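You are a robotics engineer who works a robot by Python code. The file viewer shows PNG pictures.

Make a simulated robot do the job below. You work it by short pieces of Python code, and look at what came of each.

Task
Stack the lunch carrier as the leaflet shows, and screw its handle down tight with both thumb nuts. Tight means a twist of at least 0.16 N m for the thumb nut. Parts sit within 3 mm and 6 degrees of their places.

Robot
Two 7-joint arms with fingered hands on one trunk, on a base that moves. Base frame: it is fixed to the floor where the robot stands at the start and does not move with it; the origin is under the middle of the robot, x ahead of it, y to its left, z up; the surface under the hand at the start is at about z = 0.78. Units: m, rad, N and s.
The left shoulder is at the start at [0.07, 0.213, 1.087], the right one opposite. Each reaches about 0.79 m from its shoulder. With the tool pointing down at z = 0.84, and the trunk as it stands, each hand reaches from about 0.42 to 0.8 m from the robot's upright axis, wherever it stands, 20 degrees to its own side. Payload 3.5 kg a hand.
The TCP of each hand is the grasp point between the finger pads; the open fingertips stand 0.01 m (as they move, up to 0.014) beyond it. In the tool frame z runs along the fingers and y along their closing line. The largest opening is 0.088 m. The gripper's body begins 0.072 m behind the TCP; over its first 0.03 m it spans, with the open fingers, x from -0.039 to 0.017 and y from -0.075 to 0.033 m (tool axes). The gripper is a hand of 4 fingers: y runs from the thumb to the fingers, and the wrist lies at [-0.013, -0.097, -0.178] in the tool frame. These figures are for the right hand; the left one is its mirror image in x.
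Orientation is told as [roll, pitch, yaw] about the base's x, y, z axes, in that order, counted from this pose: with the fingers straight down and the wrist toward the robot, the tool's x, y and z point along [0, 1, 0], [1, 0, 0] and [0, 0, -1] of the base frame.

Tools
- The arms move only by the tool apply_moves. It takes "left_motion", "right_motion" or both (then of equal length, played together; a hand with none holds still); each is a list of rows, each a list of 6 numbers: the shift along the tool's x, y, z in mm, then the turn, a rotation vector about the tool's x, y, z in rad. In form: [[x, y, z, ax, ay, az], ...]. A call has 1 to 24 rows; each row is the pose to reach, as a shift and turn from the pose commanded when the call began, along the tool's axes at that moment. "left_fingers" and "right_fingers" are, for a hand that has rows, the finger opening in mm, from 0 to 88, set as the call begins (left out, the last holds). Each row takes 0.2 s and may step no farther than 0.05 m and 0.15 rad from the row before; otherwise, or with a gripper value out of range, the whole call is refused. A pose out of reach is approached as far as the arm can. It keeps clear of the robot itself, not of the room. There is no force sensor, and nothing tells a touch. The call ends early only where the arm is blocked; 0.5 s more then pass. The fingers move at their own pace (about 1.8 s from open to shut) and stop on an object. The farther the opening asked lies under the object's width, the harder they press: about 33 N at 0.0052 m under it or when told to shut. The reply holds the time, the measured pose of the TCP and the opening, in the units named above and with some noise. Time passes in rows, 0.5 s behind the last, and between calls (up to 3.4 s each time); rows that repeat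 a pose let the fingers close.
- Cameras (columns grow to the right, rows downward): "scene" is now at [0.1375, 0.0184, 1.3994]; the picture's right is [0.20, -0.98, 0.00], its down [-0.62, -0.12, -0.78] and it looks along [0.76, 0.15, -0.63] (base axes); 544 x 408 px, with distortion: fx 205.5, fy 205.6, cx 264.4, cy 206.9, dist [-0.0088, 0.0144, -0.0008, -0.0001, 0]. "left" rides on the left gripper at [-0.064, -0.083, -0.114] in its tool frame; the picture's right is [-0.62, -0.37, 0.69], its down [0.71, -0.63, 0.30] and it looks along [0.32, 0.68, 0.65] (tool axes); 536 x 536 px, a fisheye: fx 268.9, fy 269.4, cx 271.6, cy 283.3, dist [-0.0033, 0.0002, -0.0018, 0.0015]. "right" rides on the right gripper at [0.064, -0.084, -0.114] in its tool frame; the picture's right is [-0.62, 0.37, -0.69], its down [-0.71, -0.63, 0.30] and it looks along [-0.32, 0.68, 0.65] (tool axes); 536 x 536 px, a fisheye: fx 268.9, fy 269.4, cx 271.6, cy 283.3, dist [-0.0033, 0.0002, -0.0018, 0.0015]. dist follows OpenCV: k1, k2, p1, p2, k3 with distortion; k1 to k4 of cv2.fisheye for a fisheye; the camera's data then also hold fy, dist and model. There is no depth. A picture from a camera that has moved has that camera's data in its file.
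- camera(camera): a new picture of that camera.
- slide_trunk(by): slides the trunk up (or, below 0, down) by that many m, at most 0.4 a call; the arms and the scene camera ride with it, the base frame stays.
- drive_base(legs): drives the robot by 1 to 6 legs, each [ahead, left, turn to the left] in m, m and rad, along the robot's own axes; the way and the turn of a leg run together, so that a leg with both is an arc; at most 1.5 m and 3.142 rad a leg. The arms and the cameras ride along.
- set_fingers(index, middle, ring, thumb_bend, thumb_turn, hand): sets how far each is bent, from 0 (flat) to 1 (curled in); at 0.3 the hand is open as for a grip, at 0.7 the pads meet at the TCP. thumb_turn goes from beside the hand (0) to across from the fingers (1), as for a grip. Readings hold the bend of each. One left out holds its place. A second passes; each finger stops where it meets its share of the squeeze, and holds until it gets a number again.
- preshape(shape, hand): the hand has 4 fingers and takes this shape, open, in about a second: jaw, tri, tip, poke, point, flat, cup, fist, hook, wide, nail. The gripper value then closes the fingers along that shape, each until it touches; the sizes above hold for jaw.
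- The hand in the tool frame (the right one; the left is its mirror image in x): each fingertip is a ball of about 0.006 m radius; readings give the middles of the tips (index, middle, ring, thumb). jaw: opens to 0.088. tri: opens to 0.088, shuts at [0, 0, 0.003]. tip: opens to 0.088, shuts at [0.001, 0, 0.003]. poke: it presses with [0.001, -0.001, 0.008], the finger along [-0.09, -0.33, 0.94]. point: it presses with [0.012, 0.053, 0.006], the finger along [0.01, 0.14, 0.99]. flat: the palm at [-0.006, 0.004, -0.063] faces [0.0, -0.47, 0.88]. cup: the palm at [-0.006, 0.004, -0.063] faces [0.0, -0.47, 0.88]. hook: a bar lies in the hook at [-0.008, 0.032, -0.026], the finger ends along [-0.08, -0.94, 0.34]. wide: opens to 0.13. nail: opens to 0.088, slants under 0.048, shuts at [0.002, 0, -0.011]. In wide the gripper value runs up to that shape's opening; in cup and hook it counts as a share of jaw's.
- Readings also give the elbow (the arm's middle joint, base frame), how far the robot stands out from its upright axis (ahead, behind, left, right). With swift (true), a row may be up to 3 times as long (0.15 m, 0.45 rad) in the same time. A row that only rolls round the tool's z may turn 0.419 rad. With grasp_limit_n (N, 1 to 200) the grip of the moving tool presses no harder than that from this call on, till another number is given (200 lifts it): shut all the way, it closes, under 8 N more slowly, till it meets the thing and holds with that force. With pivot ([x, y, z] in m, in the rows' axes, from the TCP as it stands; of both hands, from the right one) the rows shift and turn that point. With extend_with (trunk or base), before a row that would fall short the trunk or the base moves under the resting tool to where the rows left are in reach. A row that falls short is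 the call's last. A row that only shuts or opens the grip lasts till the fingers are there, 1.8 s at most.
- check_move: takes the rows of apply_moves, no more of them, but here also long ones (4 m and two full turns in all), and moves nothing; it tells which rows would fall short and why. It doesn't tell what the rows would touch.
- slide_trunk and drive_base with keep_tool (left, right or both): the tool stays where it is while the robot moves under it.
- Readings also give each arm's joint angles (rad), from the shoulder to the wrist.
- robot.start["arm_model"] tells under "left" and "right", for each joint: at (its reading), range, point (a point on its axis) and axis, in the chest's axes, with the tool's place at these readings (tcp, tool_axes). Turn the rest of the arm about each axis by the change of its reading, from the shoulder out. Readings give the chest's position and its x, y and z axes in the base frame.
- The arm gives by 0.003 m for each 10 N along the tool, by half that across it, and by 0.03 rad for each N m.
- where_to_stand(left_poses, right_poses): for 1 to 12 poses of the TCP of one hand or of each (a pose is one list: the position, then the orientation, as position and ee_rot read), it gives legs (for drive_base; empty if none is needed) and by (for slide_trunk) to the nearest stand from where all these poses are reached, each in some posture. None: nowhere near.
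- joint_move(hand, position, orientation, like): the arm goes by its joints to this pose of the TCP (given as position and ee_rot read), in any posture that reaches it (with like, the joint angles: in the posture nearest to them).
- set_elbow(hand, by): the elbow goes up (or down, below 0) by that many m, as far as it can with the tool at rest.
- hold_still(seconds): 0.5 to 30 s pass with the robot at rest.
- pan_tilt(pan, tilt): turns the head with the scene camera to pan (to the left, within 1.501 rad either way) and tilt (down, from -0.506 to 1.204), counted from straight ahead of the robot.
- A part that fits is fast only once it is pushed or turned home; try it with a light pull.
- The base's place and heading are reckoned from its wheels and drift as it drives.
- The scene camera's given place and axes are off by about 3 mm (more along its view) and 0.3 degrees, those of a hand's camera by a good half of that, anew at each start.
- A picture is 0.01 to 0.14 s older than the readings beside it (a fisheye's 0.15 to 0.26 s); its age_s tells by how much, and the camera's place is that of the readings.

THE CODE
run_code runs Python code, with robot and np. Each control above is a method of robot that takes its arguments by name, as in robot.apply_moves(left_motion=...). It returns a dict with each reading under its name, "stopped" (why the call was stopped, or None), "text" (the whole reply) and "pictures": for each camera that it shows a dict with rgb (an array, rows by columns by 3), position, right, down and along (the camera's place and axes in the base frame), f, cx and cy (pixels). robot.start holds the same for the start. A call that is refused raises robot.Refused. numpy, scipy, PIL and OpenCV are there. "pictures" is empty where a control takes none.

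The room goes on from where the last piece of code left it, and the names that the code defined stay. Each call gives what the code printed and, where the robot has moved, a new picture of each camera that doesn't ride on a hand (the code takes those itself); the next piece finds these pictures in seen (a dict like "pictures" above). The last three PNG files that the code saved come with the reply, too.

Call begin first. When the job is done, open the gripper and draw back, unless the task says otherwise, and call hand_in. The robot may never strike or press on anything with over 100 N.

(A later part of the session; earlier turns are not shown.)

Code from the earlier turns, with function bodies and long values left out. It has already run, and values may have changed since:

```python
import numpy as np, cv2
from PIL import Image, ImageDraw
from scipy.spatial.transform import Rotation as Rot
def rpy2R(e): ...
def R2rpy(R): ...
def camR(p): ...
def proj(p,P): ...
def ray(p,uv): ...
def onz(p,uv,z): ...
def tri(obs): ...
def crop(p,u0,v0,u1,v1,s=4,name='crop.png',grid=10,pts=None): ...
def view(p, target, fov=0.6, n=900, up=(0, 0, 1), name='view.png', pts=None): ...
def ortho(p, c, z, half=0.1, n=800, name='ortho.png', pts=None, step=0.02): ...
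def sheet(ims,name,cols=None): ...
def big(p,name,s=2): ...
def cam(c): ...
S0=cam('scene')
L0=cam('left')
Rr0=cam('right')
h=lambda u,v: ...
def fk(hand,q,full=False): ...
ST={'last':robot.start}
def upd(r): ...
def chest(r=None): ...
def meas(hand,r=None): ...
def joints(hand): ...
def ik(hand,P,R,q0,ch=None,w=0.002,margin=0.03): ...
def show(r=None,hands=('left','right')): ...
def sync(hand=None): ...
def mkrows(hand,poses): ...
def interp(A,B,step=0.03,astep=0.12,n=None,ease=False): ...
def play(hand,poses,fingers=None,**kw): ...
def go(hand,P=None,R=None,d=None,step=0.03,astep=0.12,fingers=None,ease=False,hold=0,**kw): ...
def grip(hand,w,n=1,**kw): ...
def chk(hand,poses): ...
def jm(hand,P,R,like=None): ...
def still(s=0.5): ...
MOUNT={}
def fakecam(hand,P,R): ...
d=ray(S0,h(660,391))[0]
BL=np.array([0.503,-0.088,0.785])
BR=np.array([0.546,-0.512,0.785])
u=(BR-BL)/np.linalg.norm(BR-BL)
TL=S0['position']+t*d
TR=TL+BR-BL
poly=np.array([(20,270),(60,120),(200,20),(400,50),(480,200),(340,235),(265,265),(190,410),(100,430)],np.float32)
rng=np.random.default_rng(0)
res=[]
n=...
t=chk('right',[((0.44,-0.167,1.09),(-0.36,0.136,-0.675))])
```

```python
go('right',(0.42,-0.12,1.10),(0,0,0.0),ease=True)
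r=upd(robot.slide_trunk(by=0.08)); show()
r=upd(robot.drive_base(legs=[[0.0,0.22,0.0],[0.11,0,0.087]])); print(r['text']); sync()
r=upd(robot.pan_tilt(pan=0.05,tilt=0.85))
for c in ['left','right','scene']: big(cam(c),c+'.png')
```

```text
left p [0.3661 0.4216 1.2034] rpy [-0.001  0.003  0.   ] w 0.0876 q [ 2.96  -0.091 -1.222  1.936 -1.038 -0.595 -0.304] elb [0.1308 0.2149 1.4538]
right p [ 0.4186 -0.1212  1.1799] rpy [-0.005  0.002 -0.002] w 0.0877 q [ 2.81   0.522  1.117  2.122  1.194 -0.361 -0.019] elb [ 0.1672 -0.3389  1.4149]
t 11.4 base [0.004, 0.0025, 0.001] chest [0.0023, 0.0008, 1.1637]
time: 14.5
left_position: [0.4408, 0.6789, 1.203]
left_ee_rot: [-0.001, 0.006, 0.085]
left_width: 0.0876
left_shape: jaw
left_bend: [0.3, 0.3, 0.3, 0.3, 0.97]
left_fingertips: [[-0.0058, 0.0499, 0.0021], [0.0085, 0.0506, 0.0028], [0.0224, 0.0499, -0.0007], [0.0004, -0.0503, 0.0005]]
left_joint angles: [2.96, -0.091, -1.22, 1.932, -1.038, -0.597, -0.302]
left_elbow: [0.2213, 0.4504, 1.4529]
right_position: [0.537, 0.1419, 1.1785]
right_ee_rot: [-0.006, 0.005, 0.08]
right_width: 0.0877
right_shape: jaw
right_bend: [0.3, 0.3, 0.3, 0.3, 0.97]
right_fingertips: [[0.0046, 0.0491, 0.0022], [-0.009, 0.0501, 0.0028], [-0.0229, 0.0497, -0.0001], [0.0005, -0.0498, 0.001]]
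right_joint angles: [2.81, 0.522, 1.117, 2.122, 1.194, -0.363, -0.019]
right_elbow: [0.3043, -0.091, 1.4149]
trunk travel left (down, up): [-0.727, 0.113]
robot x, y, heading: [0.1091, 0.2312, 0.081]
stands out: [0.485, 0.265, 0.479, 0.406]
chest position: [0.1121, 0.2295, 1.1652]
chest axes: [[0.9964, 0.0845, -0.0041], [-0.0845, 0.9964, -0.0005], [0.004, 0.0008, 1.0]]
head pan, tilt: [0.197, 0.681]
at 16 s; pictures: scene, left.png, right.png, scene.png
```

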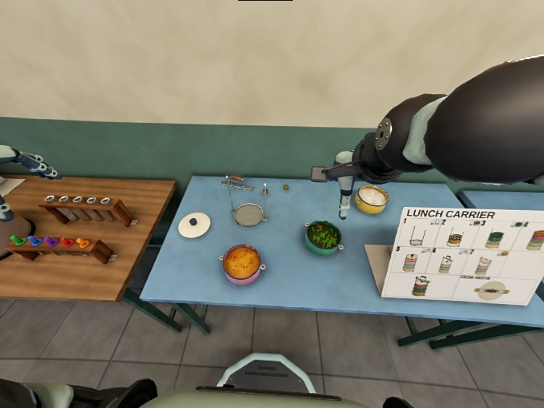

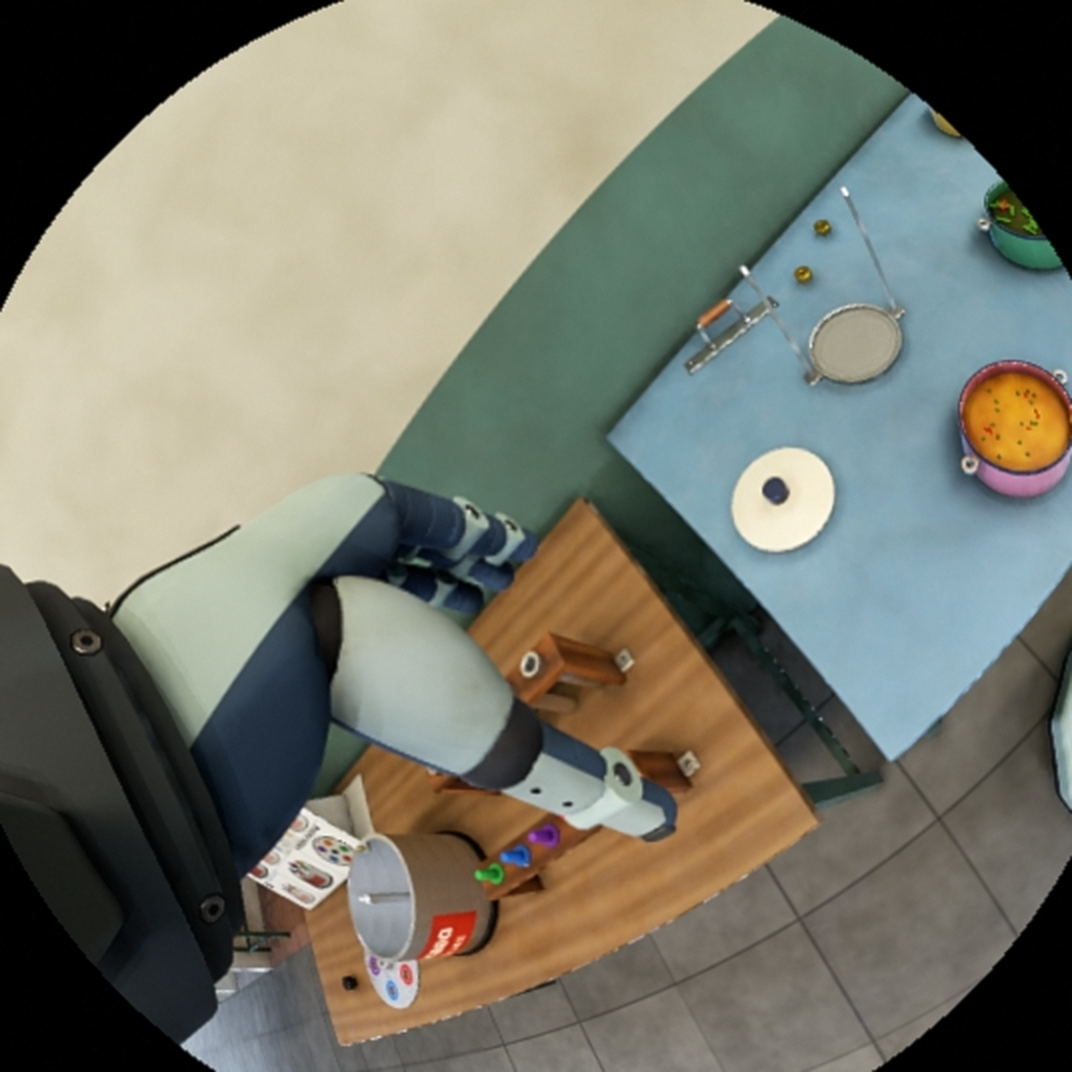

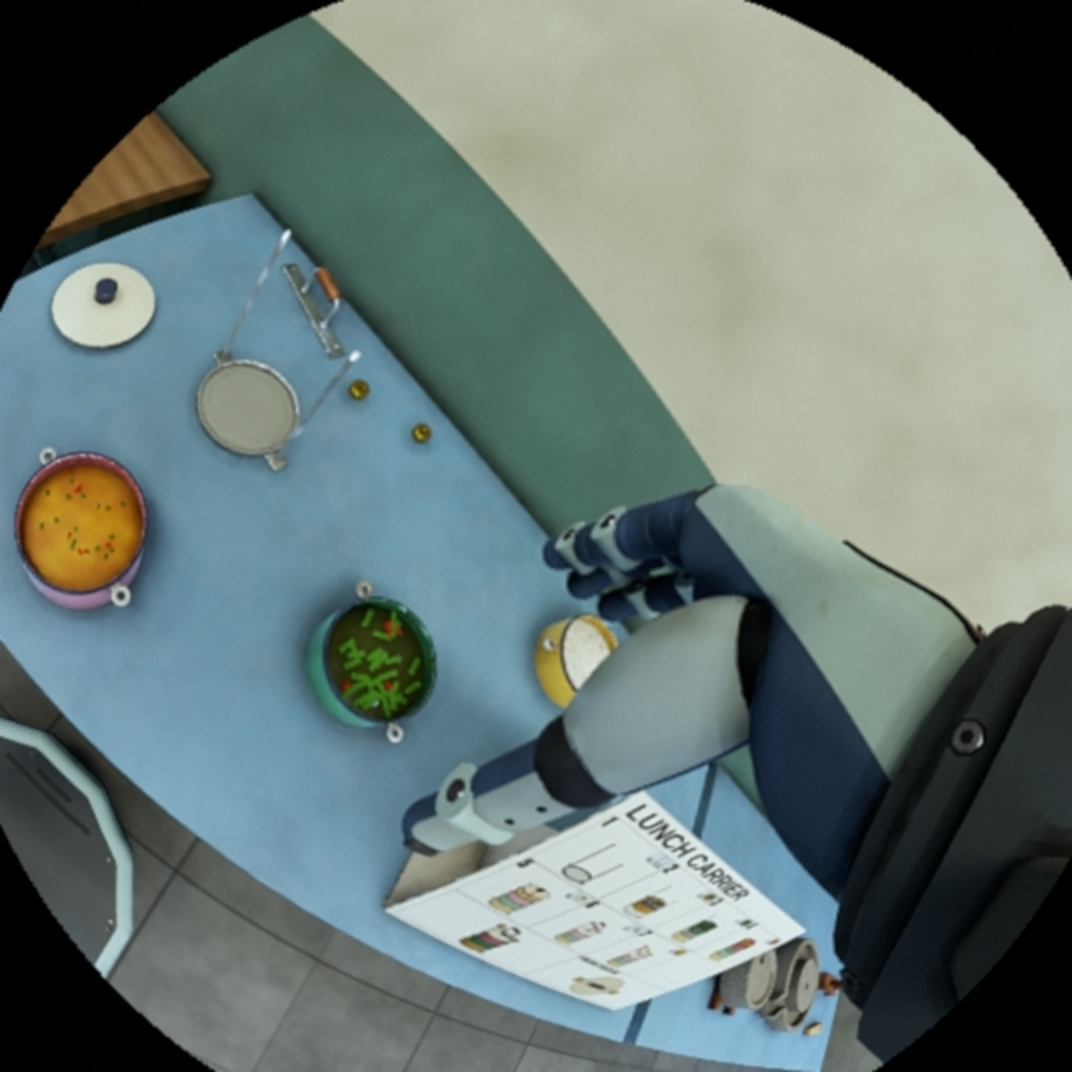

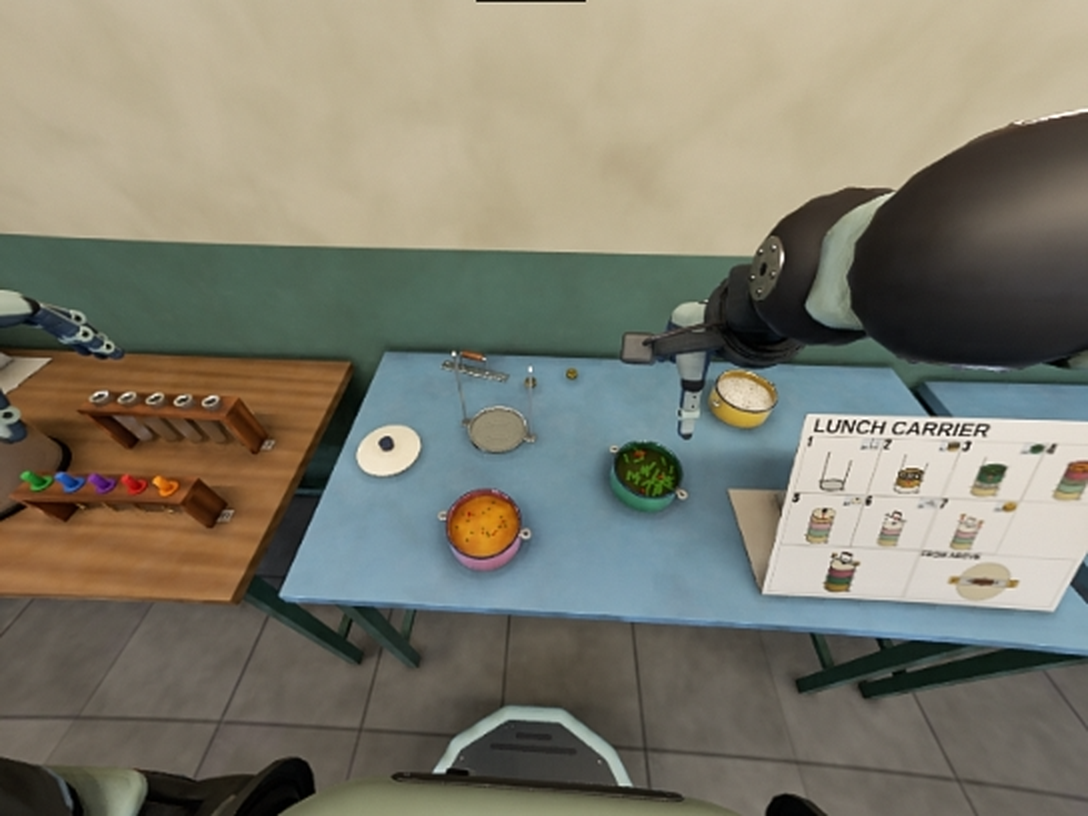

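```python
PICS=[]
def snap(hand,name=None):
    r=robot.camera(camera=hand); p=r['pictures'][hand]
    p['hand']=hand
    if hand!='scene': p['tcp']=meas(hand); p['q']=joints(hand)
    p['t']=ST['last']['time']; PICS.append(p); p['id']=len(PICS)-1
    if name: big(p,name)
    return p
t=chk('right',[((0.68,0.02,0.96),(0,0,0.0))])
t2=chk('left',[((0.74,0.56,1.03),(0,0,0.0))])
if 'every' in t and 'every' in t2:
    go('right',(0.68,0.04,1.1),(0,0,0),ease=True);go('right',(0.68,0.02,0.96),(0,0,0),ease=True)
    go('left',(0.74,0.56,1.03),(0,0,0),ease=True); still(); show()
    a=snap('right','r.png'); b=snap('left','l.png')
print(robot.camera(camera='left').keys())
```

```text
every row is in reach
every row is in reach
note: err [-0.0033  0.0002  0.003 ] 0.002
left p [0.7369 0.5601 1.0331] rpy [ 0.    -0.001 -0.002] w 0.0876 q [ 2.208 -0.14  -0.696  1.272 -0.764 -0.199  0.274] elb [0.4084 0.4449 1.3231]
right p [0.6784 0.0202 0.9611] rpy [0.007 0.003 0.002] w 0.0877 q [ 2.257  0.747  0.712  1.888  0.799  0.227 -0.452] elb [ 0.4032 -0.1474  1.294 ]
t 27.2 base [0.1091, 0.2312, 0.083] chest [0.1114, 0.2277, 1.1628]
dict_keys(['stopped', 'text', 'taken', 'pictures'])
at 27 s; pictures: scene, r.png, l.png
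```

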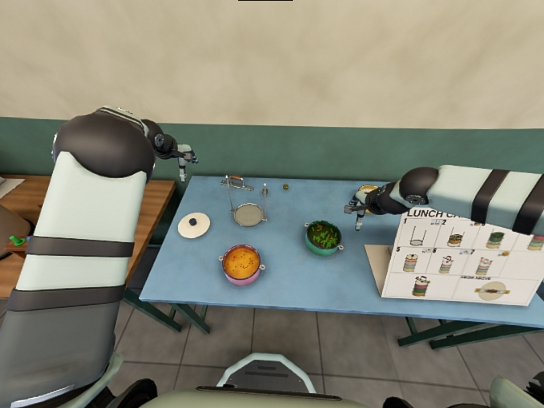

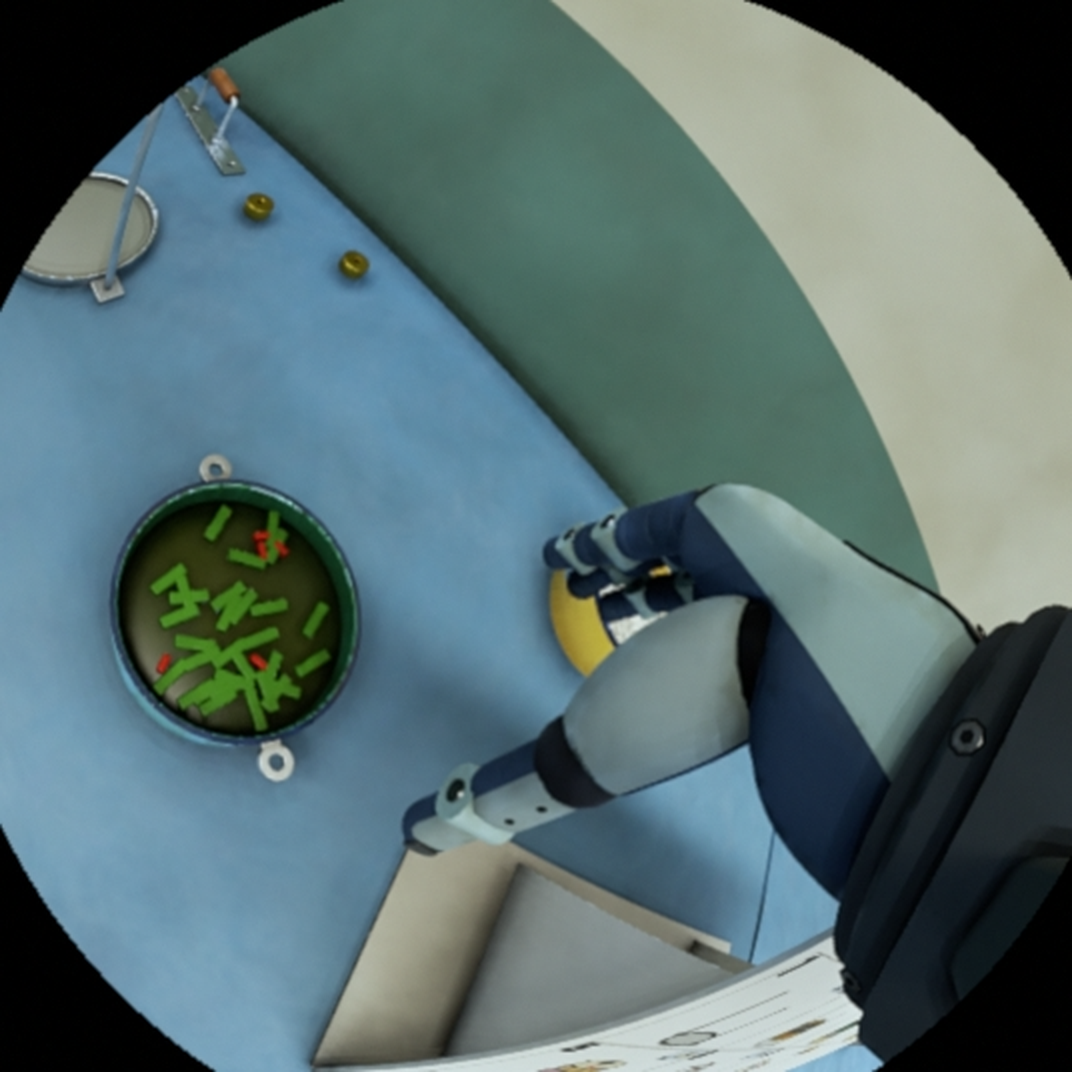

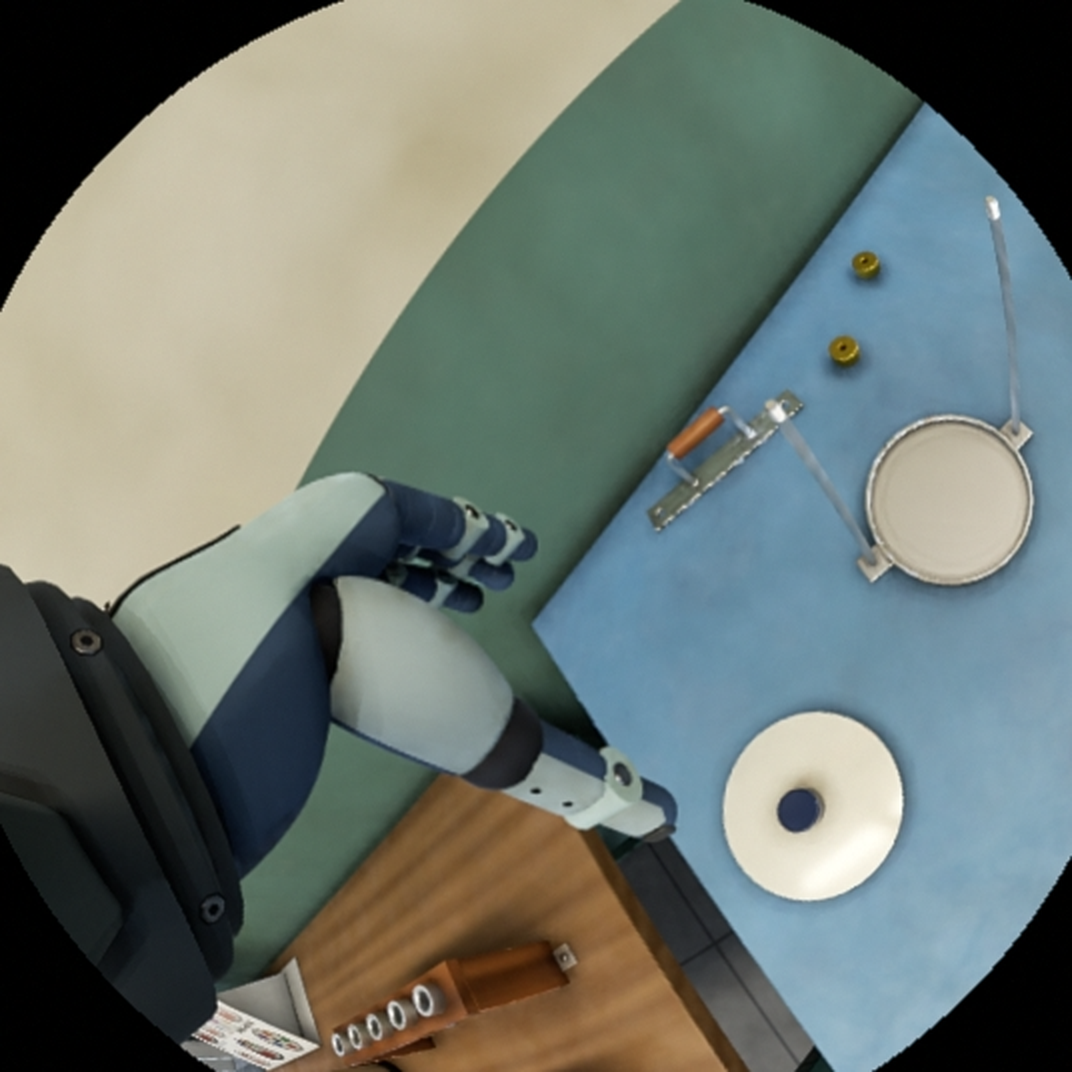

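```python
def sgo(hand,P,e,**kw):
    t=robot.check_move(**{hand+'_motion':mkrows(hand,[(np.array(P,float),rpy2R(e) if np.shape(e)==(3,) else e)])})['text']
    if 'every' not in t.split('\n')[0]:
        print('NOT REACHED',P,e,t.split('\n')[0]); return False
    kw.setdefault('ease',True); go(hand,P,e,**kw); return True
ims=[]
for P,e in [((0.66,0.10,0.96),(0,0,-0.6)),((0.70,0.16,0.95),(0,0.0,0.3)),((0.62,0.18,0.94),(0,0,0.0)),((0.68,0.2,1.0),(0,0,0.7))]:
    if sgo('right',P,e):
        still(); show(hands=['right']); p=snap('right'); ims.append(Image.fromarray(p['rgb']))
sheet(ims,'s.png',2)
```

```text
right p [0.6589 0.1016 0.9609] rpy [ 0.005 -0.002 -0.599] w 0.0877 q [2.169 0.234 0.84  1.785 1.244 0.101 0.541] elb [ 0.4523 -0.0057  1.3128]
t 29.9 base [0.1091, 0.2312, 0.083] chest [0.1132, 0.2285, 1.164]
right p [0.6977 0.1613 0.9518] rpy [ 0.002 -0.001  0.3  ] w 0.0877 q [ 2.149  0.386  0.757  1.723  0.621  0.133 -0.475] elb [ 0.4509 -0.0517  1.3009]
t 33.6 base [0.1091, 0.2312, 0.083] chest [0.1133, 0.2282, 1.164]
right p [0.6179 0.1818 0.9408] rpy [ 0.003 -0.001  0.002] w 0.0877 q [2.196 0.23  0.841 2.005 0.939 0.305 0.183] elb [ 0.4467 -0.0031  1.3185]
t 35.8 base [0.1091, 0.2312, 0.083] chest [0.113, 0.2285, 1.164]
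right p [0.6782 0.1992 1.0008] rpy [-0.003 -0.003  0.701] w 0.0877 q [ 2.229  0.422  0.81   1.717  0.504 -0.101 -0.812] elb [ 0.4367 -0.0601  1.3188]
t 38.7 base [0.1091, 0.2312, 0.083] chest [0.1132, 0.2282, 1.1638]
at 39 s; pictures: scene, s.png
```

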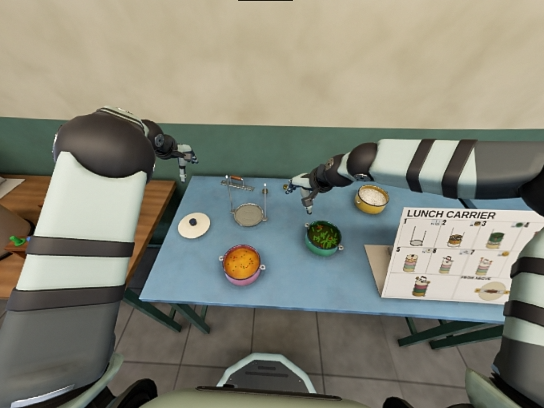

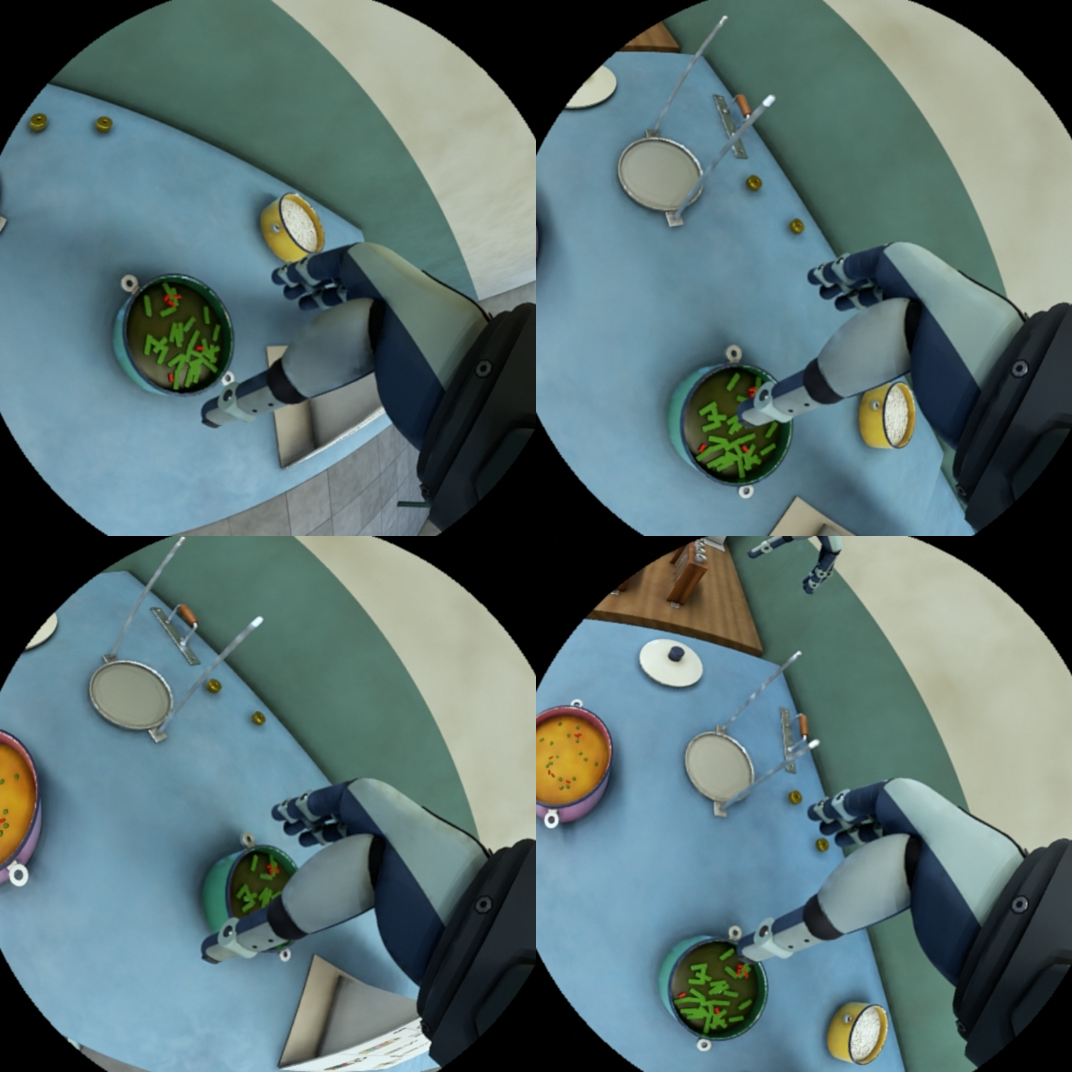

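```python
RP=[p for p in PICS if p['hand']=='right']
F={}
F['g1']=tri([(RP[0],h(215,467)),(RP[1],(129,283)),(RP[2],(734-536,353)),(RP[3],(249,839-536)),(RP[4],(735-536,932-536))])
F['g2']=tri([(RP[0],h(276,762)),(RP[1],(229,378)),(RP[2],(746-536,491)),(RP[3],(285,955-536)),(RP[4],(704-536,1045-536))])
F['rodR']=tri([(RP[2],(771-536,98)),(RP[3],(260,620-536)),(RP[4],(816-536,742-536))])
F['rodL']=tri([(RP[2],(725-536,18)),(RP[3],(183,538-536)),(RP[4],(799-536,653-536))])
for k,v in F.items(): print(k,v)
ims=[]
for k in ['g1','g2']:
    for p in RP: ims.append(ortho(p,F[k][0],F[k][0][2],half=0.016,n=240,name=None,pts=[F[k][0]],step=0.01))
for k in ['rodR','rodL']:
    for p in RP[2:]+[PICS[1]]: 
        d=np.linalg.norm(F[k][0]-p['position'])
        ims.append(view(p,F[k][0],fov=0.04/d,n=240,name=None,pts=[F[k][0]])['im'])
    ims.append(Image.new('RGB',(240,240)))
sheet(ims,'s.png',5)
```

```text
g1 (array([0.7218, 0.148 , 0.8275]), [[-0.5, 0.5], [2.9, 0.2], [-1.0, -1.5], [-0.0, -0.2], [-0.2, -0.7]])
g2 (array([0.6389, 0.0285, 0.826 ]), [[0.2, 0.7], [1.3, 0.2], [-0.7, -0.9], [0.4, -0.3], [-0.5, -0.7]])
rodR (array([0.7631, 0.3149, 0.9786]), [[-0.1, -0.1], [-0.0, 0.0], [0.1, 0.1]])
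rodL (array([0.7855, 0.4587, 0.9786]), [[-0.1, -0.5], [-0.2, 0.8], [0.3, -0.2]])
at 39 s; pictures: s.png
```

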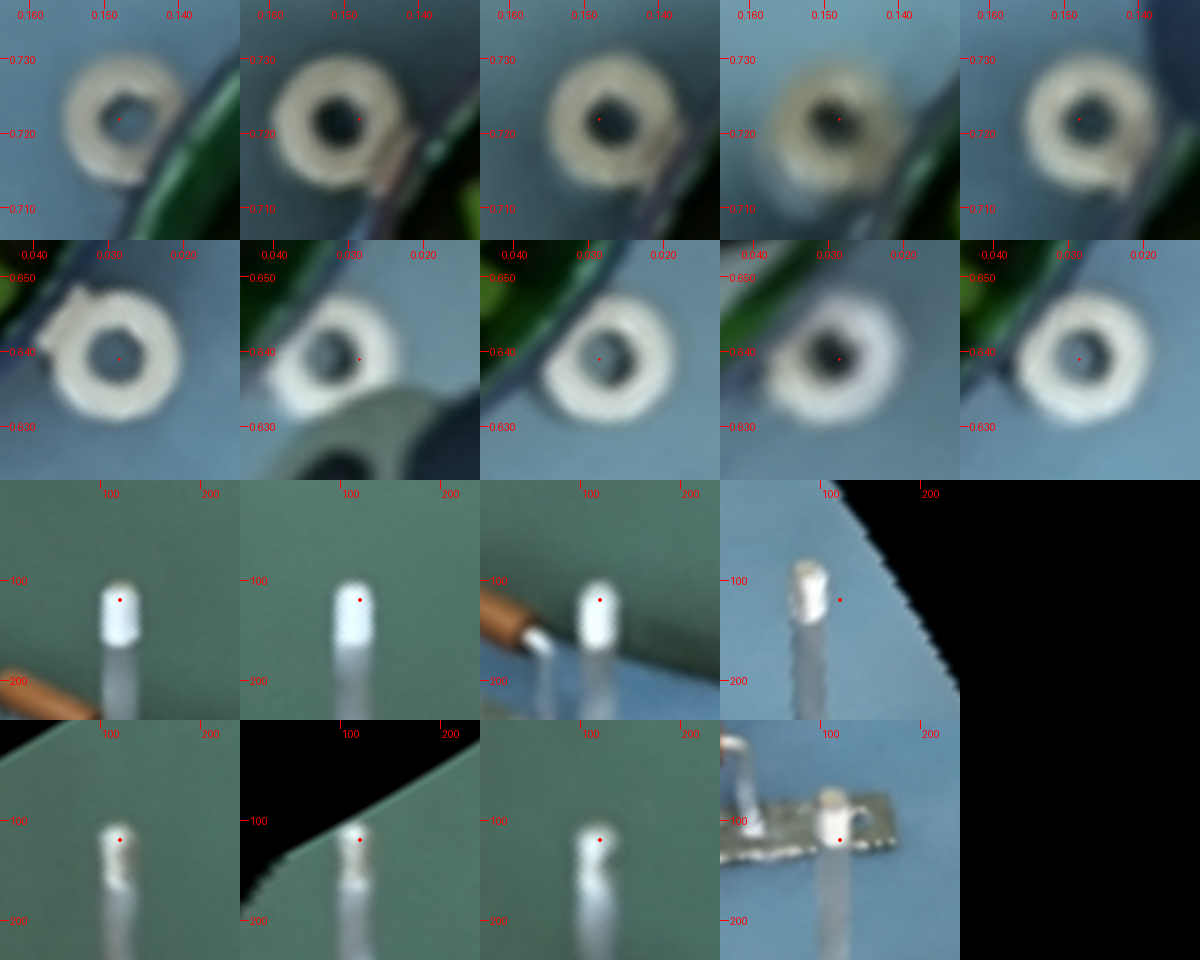

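```python
gc=(F['g1'][0]+F['g2'][0])/2; print(gc)
def circ(c,r,z,n=72):
    a=np.linspace(0,2*np.pi,n,endpoint=False); return np.c_[c[0]+r*np.cos(a),c[1]+r*np.sin(a),np.full(n,z)]
ims=[]
for p in [RP[0],RP[1],RP[3],RP[4]]:
    d=np.linalg.norm(gc-p['position'])
    ims.append(view(p,gc-[0,0,0.01],fov=0.18/d,n=650,name=None,pts=np.r_[circ(gc,0.0625,0.838,36),circ(gc,0.06,0.78,36)])['im'])
sheet(ims,'s.png',2)
```

```text
[0.6804 0.0883 0.8268]
at 39 s; pictures: s.png
```

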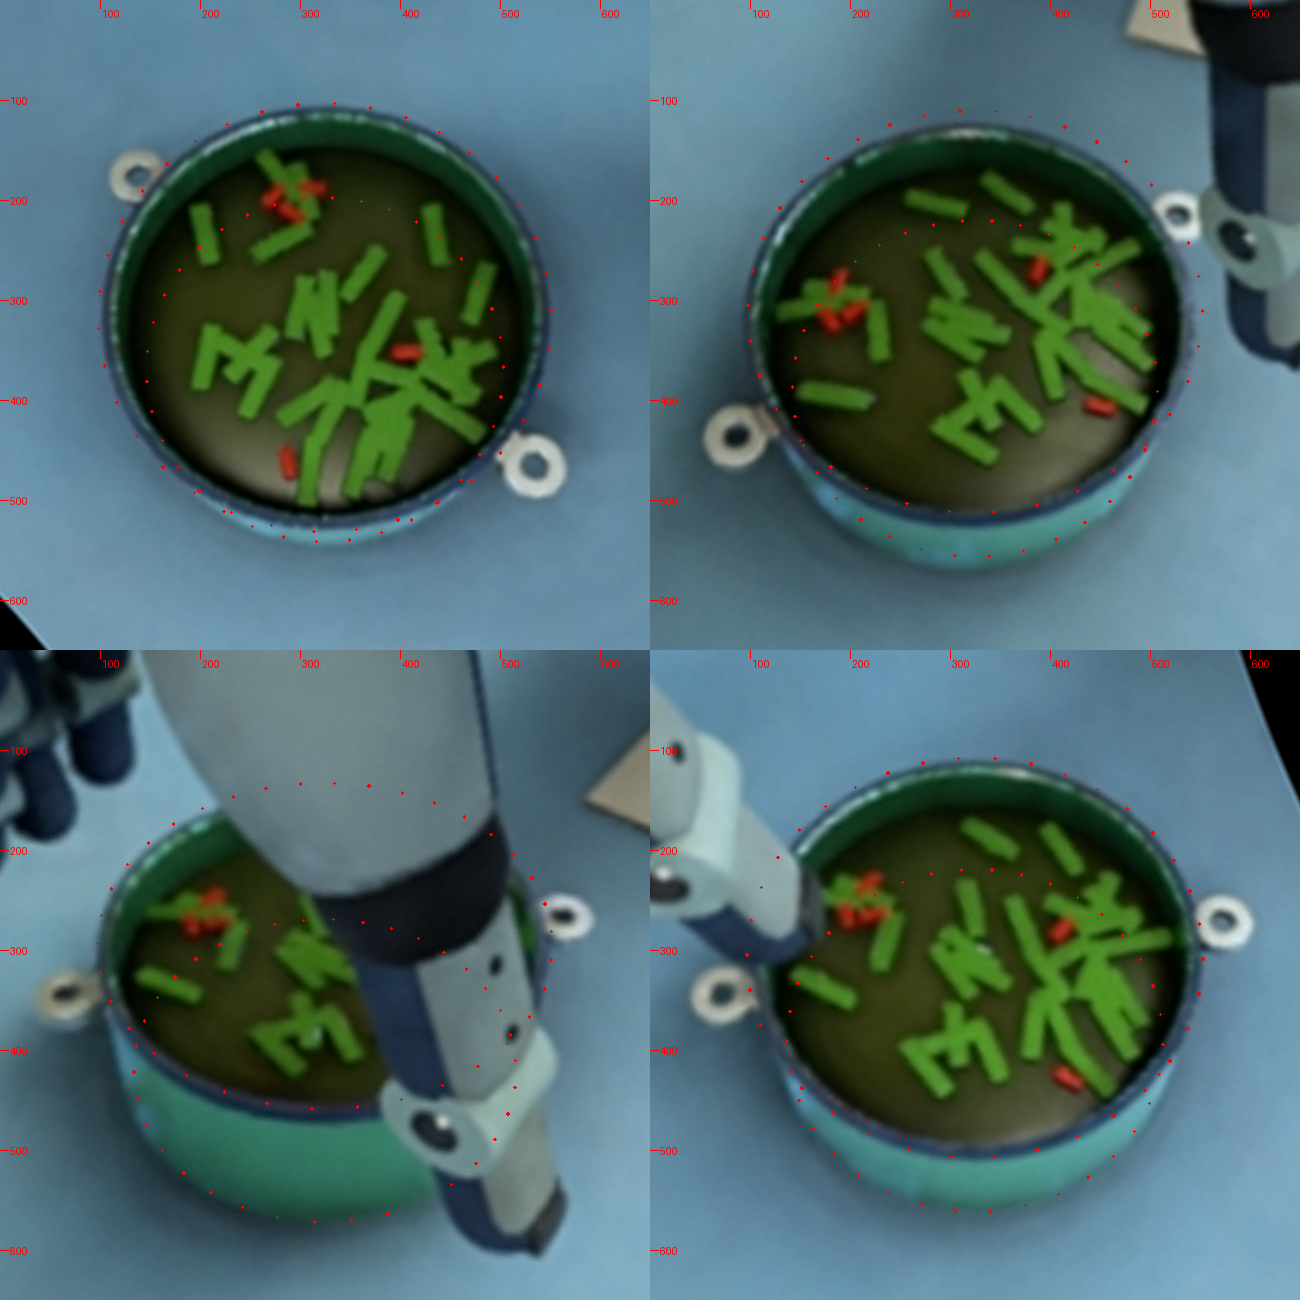

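```python
ims=[]
for P,e in [((0.60,0.2,0.96),(0,0.35,0.2)),((0.62,0.16,0.95),(0.35,0.0,0.0)),((0.62,0.14,0.95),(-0.3,0.1,-0.3)),((0.60,0.16,0.96),(0,0.3,-0.8)),((0.56,0.2,0.94),(0,-0.2,-0.2)),((0.60,0.24,0.95),(0.2,0.2,0.6))]:
    if sgo('right',P,e):
        still(); show(hands=['right']); p=snap('right'); ims.append(Image.fromarray(p['rgb']))
sheet(ims,'s.png',3)
for i in range(4):
    p=cam('right'); print(p['position'],p['along'],p['right'])
for i in range(3):
    still(); show(hands=['right'])
for p in PICS:
    P,R=p['tcp']; print(p['id'],R.T@(p['position']-P), Rot.from_matrix(camR(p)@R@MOUNT[p['hand']][1].T).as_rotvec())
```

```text
right p [0.5984 0.202  0.9585] rpy [0.002 0.346 0.2  ] w 0.0877 q [ 2.206  0.232  0.888  1.777  0.885 -0.208 -0.175] elb [ 0.4451 -0.0038  1.3271]
t 41.7 base [0.1091, 0.2312, 0.083] chest [0.1132, 0.2285, 1.164]
right p [0.617  0.1601 0.9518] rpy [0.352 0.    0.   ] w 0.0877 q [ 2.171  0.644  0.81   2.135  0.63   0.408 -0.044] elb [ 0.4266 -0.1164  1.2895]
t 44.3 base [0.1091, 0.2312, 0.083] chest [0.1116, 0.2284, 1.1657]
right p [0.6175 0.1426 0.9502] rpy [-0.297  0.101 -0.301] w 0.0877 q [ 2.21   0.003  0.792  1.756  1.199 -0.101  0.269] elb [0.4391 0.0608 1.3251]
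t 47.5 base [0.1091, 0.2312, 0.083] chest [0.1122, 0.2289, 1.1639]
right p [0.5996 0.1625 0.9601] rpy [ 0.002  0.302 -0.8  ] w 0.0877 q [ 2.189  0.182  0.925  1.772  1.215 -0.257  0.764] elb [0.4489 0.0144 1.3222]
t 50.6 base [0.1091, 0.2312, 0.083] chest [0.1122, 0.2286, 1.1639]
note: err [-0.0016  0.0031  0.0028] 0.006
right p [0.5584 0.2033 0.9429] rpy [ 0.006 -0.202 -0.202] w 0.0877 q [ 2.274 -0.19   0.871  2.206  1.232  0.34   1.005] elb [0.4186 0.1178 1.3344]
t 54.0 base [0.1091, 0.2312, 0.083] chest [0.1118, 0.229, 1.1639]
right p [0.5988 0.2404 0.9527] rpy [0.197 0.197 0.595] w 0.0877 q [ 2.18   0.321  0.813  1.826  0.51  -0.138 -0.457] elb [ 0.4474 -0.0289  1.3129]
t 57.8 base [0.1091, 0.2312, 0.083] chest [0.1123, 0.2284, 1.1639]
[0.5277 0.2437 1.091 ] [ 0.5475  0.1409 -0.8248] [ 0.8062 -0.3527  0.475 ]
[0.5277 0.2437 1.091 ] [ 0.5475  0.1409 -0.8248] [ 0.8062 -0.3527  0.475 ]
[0.5277 0.2437 1.091 ] [ 0.5475  0.1409 -0.8248] [ 0.8062 -0.3527  0.475 ]
[0.5277 0.2437 1.091 ] [ 0.5475  0.1409 -0.8248] [ 0.8062 -0.3527  0.475 ]
right p [0.5988 0.2404 0.9527] rpy [0.197 0.197 0.595] w 0.0877 q [ 2.18   0.321  0.813  1.826  0.51  -0.138 -0.457] elb [ 0.4474 -0.0289  1.3129]
t 58.3 base [0.1091, 0.2312, 0.083] chest [0.1123, 0.2284, 1.1639]
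right p [0.5988 0.2404 0.9527] rpy [0.197 0.197 0.595] w 0.0877 q [ 2.18   0.321  0.813  1.826  0.51  -0.138 -0.457] elb [ 0.4474 -0.0289  1.3129]
t 58.8 base [0.1091, 0.2312, 0.083] chest [0.1123, 0.2284, 1.1639]
right p [0.5988 0.2404 0.9527] rpy [0.197 0.197 0.595] w 0.0877 q [ 2.18   0.321  0.813  1.826  0.51  -0.138 -0.457] elb [ 0.4474 -0.0289  1.3129]
t 59.3 base [0.1091, 0.2312, 0.083] chest [0.1123, 0.2284, 1.1639]
0 [ 0.0652 -0.0835 -0.1138] [-0.0005 -0.0011  0.0009]
1 [-0.0634 -0.0824 -0.115 ] [-0.0009 -0.0009  0.0005]
2 [ 0.0656 -0.0856 -0.1137] [-0.0007  0.0029  0.    ]
3 [ 0.0654 -0.0847 -0.1133] [ 0.0006 -0.0005  0.0018]
4 [ 0.0653 -0.0841 -0.1133] [-0.0027  0.0013  0.0006]
5 [ 0.0673 -0.084  -0.1145] [-0.0023  0.0016 -0.0009]
6 [ 0.0653 -0.0844 -0.1149] [-0.0014  0.0025  0.001 ]
7 [ 0.0642 -0.0833 -0.1133] [-0.0014  0.0006  0.0003]
8 [ 0.0627 -0.0836 -0.1144] [-0.0021  0.0032  0.0026]
9 [ 0.0636 -0.0837 -0.1136] [ 0.0003  0.0015 -0.0001]
10 [ 0.0643 -0.0844 -0.1125] [ 0.0006  0.0008 -0.0017]
11 [ 0.0661 -0.083  -0.1137] [-0.0007  0.0016 -0.001 ]
at 59 s; pictures: scene, s.png
```

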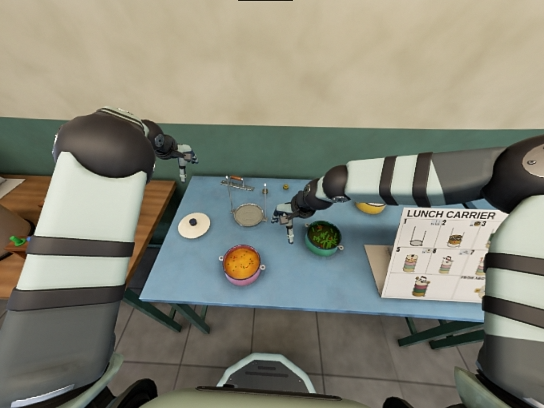

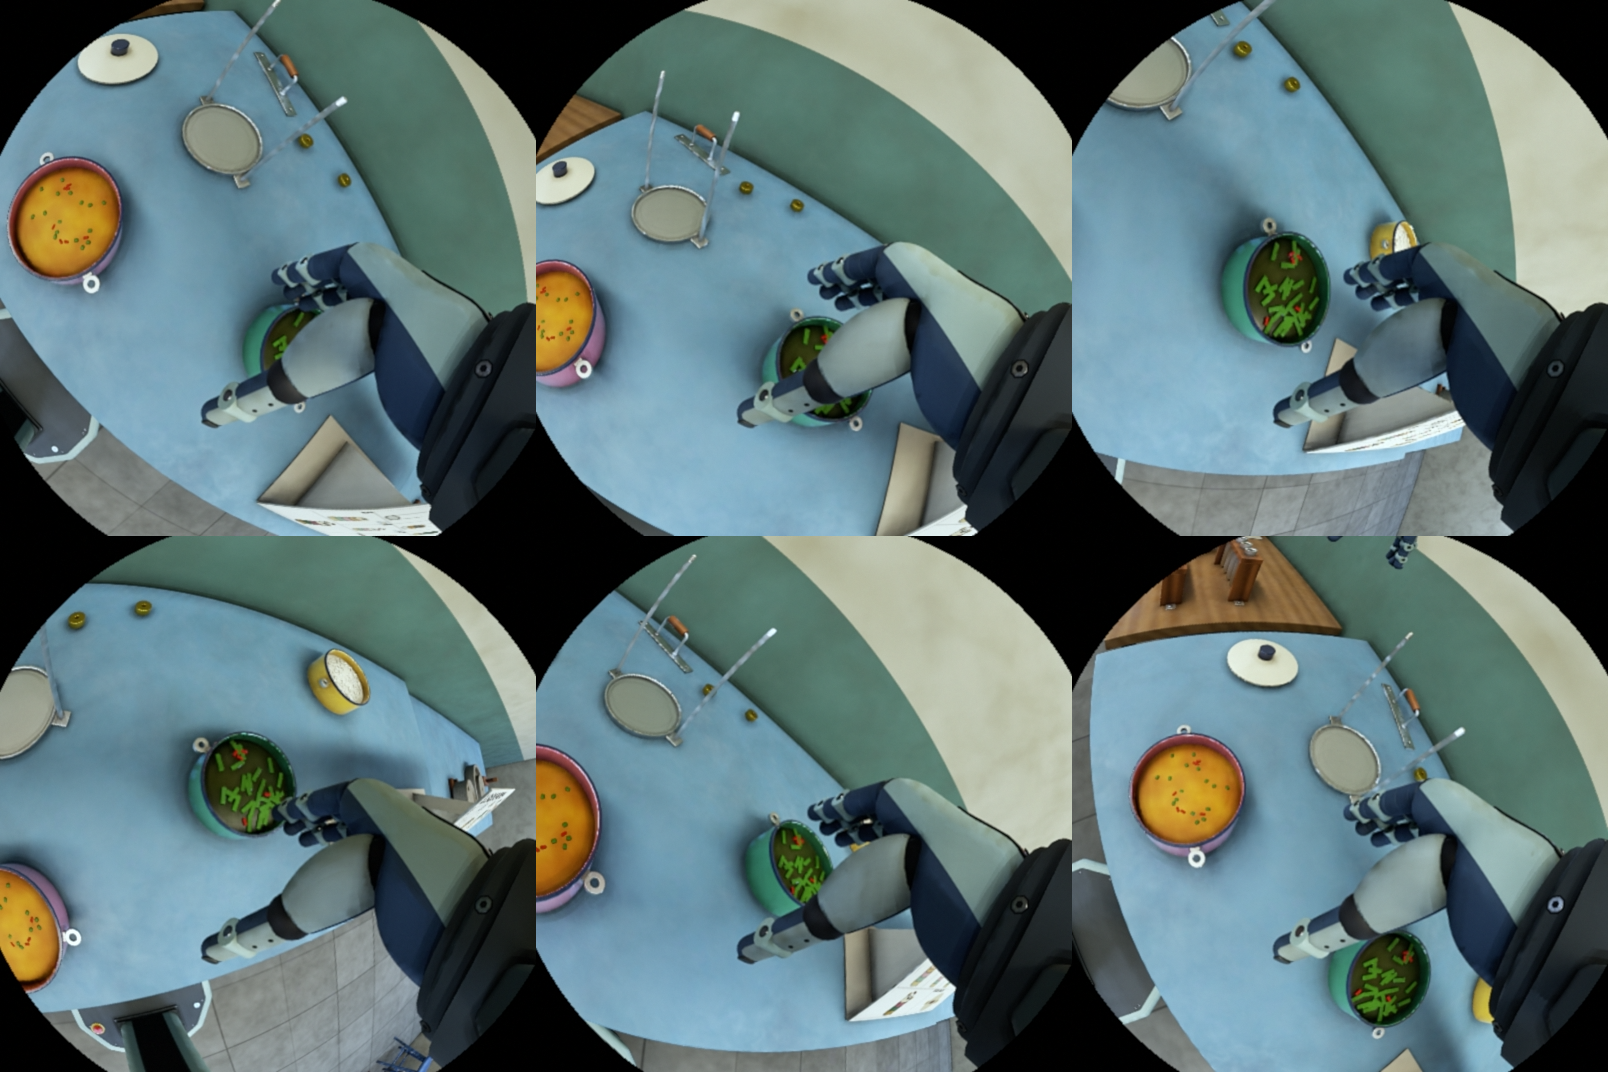

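```python
sgo('right',(0.56,0.08,1.04),(0,0,0))
r=upd(robot.preshape(shape='wide',hand='right')); print(r['right_width'],r['right_fingertips'],r['right_bend'])
ims=[]
for P,e in [((0.84,0.56,1.0),(0,0,-0.2)),((0.80,0.46,1.06),(0,0,-0.5)),((0.66,0.50,0.96),(0,0,-0.6)),((0.62,0.44,0.95),(-0.3,0.1,0.1)),((0.60,0.40,0.96),(0.1,0.3,-0.9)),((0.62,0.30,0.96),(0,-0.2,-1.1))]:
    if sgo('left',P,e):
        still(); show(hands=['left']); p=snap('left'); ims.append(Image.fromarray(p['rgb']))
sheet(ims,'s.png',3)
```

```text
0.1288 [[0.0056, 0.0705, -0.0122], [-0.0088, 0.0701, -0.0099], [-0.0234, 0.07, -0.0116], [0.0, -0.0703, -0.0129]] [0.13, 0.16, 0.14, 0.0, 1.0]
NOT REACHED (0.84, 0.56, 1.0) (0, 0, -0.2) left hand would fall short: row 1 (row 1: the arm is stretched; short by 0.009 m and 0.017 rad; no clear posture reaches the last pose from here; it does with the base 0.1 m ahead and 0.0 to the left; it does with the tool turned by [0.297, -0.436, 0.0] rad about the base axes; with extend_with the robot looks for a place from which the rows are in reach)
left p [0.7978 0.4579 1.0619] rpy [ 0.002 -0.001 -0.501] w 0.0876 q [ 1.929  0.08  -0.309  0.412 -0.922 -0.698  0.199] elb [0.4394 0.502  1.2407]
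t 66.5 base [0.1091, 0.2312, 0.083] chest [0.1121, 0.2291, 1.1642]
note: err [-0.003  -0.0015  0.0036] 0.005
left p [0.657  0.4986 0.9636] rpy [ 0.003 -0.004 -0.601] w 0.0876 q [ 2.112 -0.202 -0.801  1.538 -1.182  0.061 -0.358] elb [0.4231 0.4307 1.2999]
t 70.1 base [0.1091, 0.2312, 0.083] chest [0.1132, 0.2286, 1.166]
note: err [-0.0018 -0.001   0.0035] 0.006
left p [0.6182 0.4393 0.9534] rpy [-0.298  0.097  0.096] w 0.0876 q [ 2.396 -0.206 -0.351  1.953 -0.625  0.122  0.234] elb [0.3814 0.4138 1.3604]
t 73.7 base [0.1091, 0.2312, 0.083] chest [0.1114, 0.2277, 1.1644]
note: err [-0.0043 -0.0014  0.0038] 0.006
left p [0.5957 0.3988 0.9637] rpy [ 0.102  0.303 -0.896] w 0.0876 q [ 2.478 -0.199 -0.086  1.822 -0.449 -0.323 -0.728] elb [0.365  0.4072 1.3742]
t 77.9 base [0.1091, 0.2312, 0.083] chest [0.1114, 0.2275, 1.1643]
note: err [-0.003  -0.0017  0.0022] 0.007
left p [0.6168 0.2985 0.962 ] rpy [ 0.007 -0.2   -1.102] w 0.0876 q [ 2.304  0.007  0.044  1.775 -0.724 -0.084 -0.939] elb [0.4004 0.4676 1.3395]
t 80.4 base [0.1091, 0.2312, 0.083] chest [0.1116, 0.2277, 1.1643]
at 80 s; pictures: scene, s.png
```

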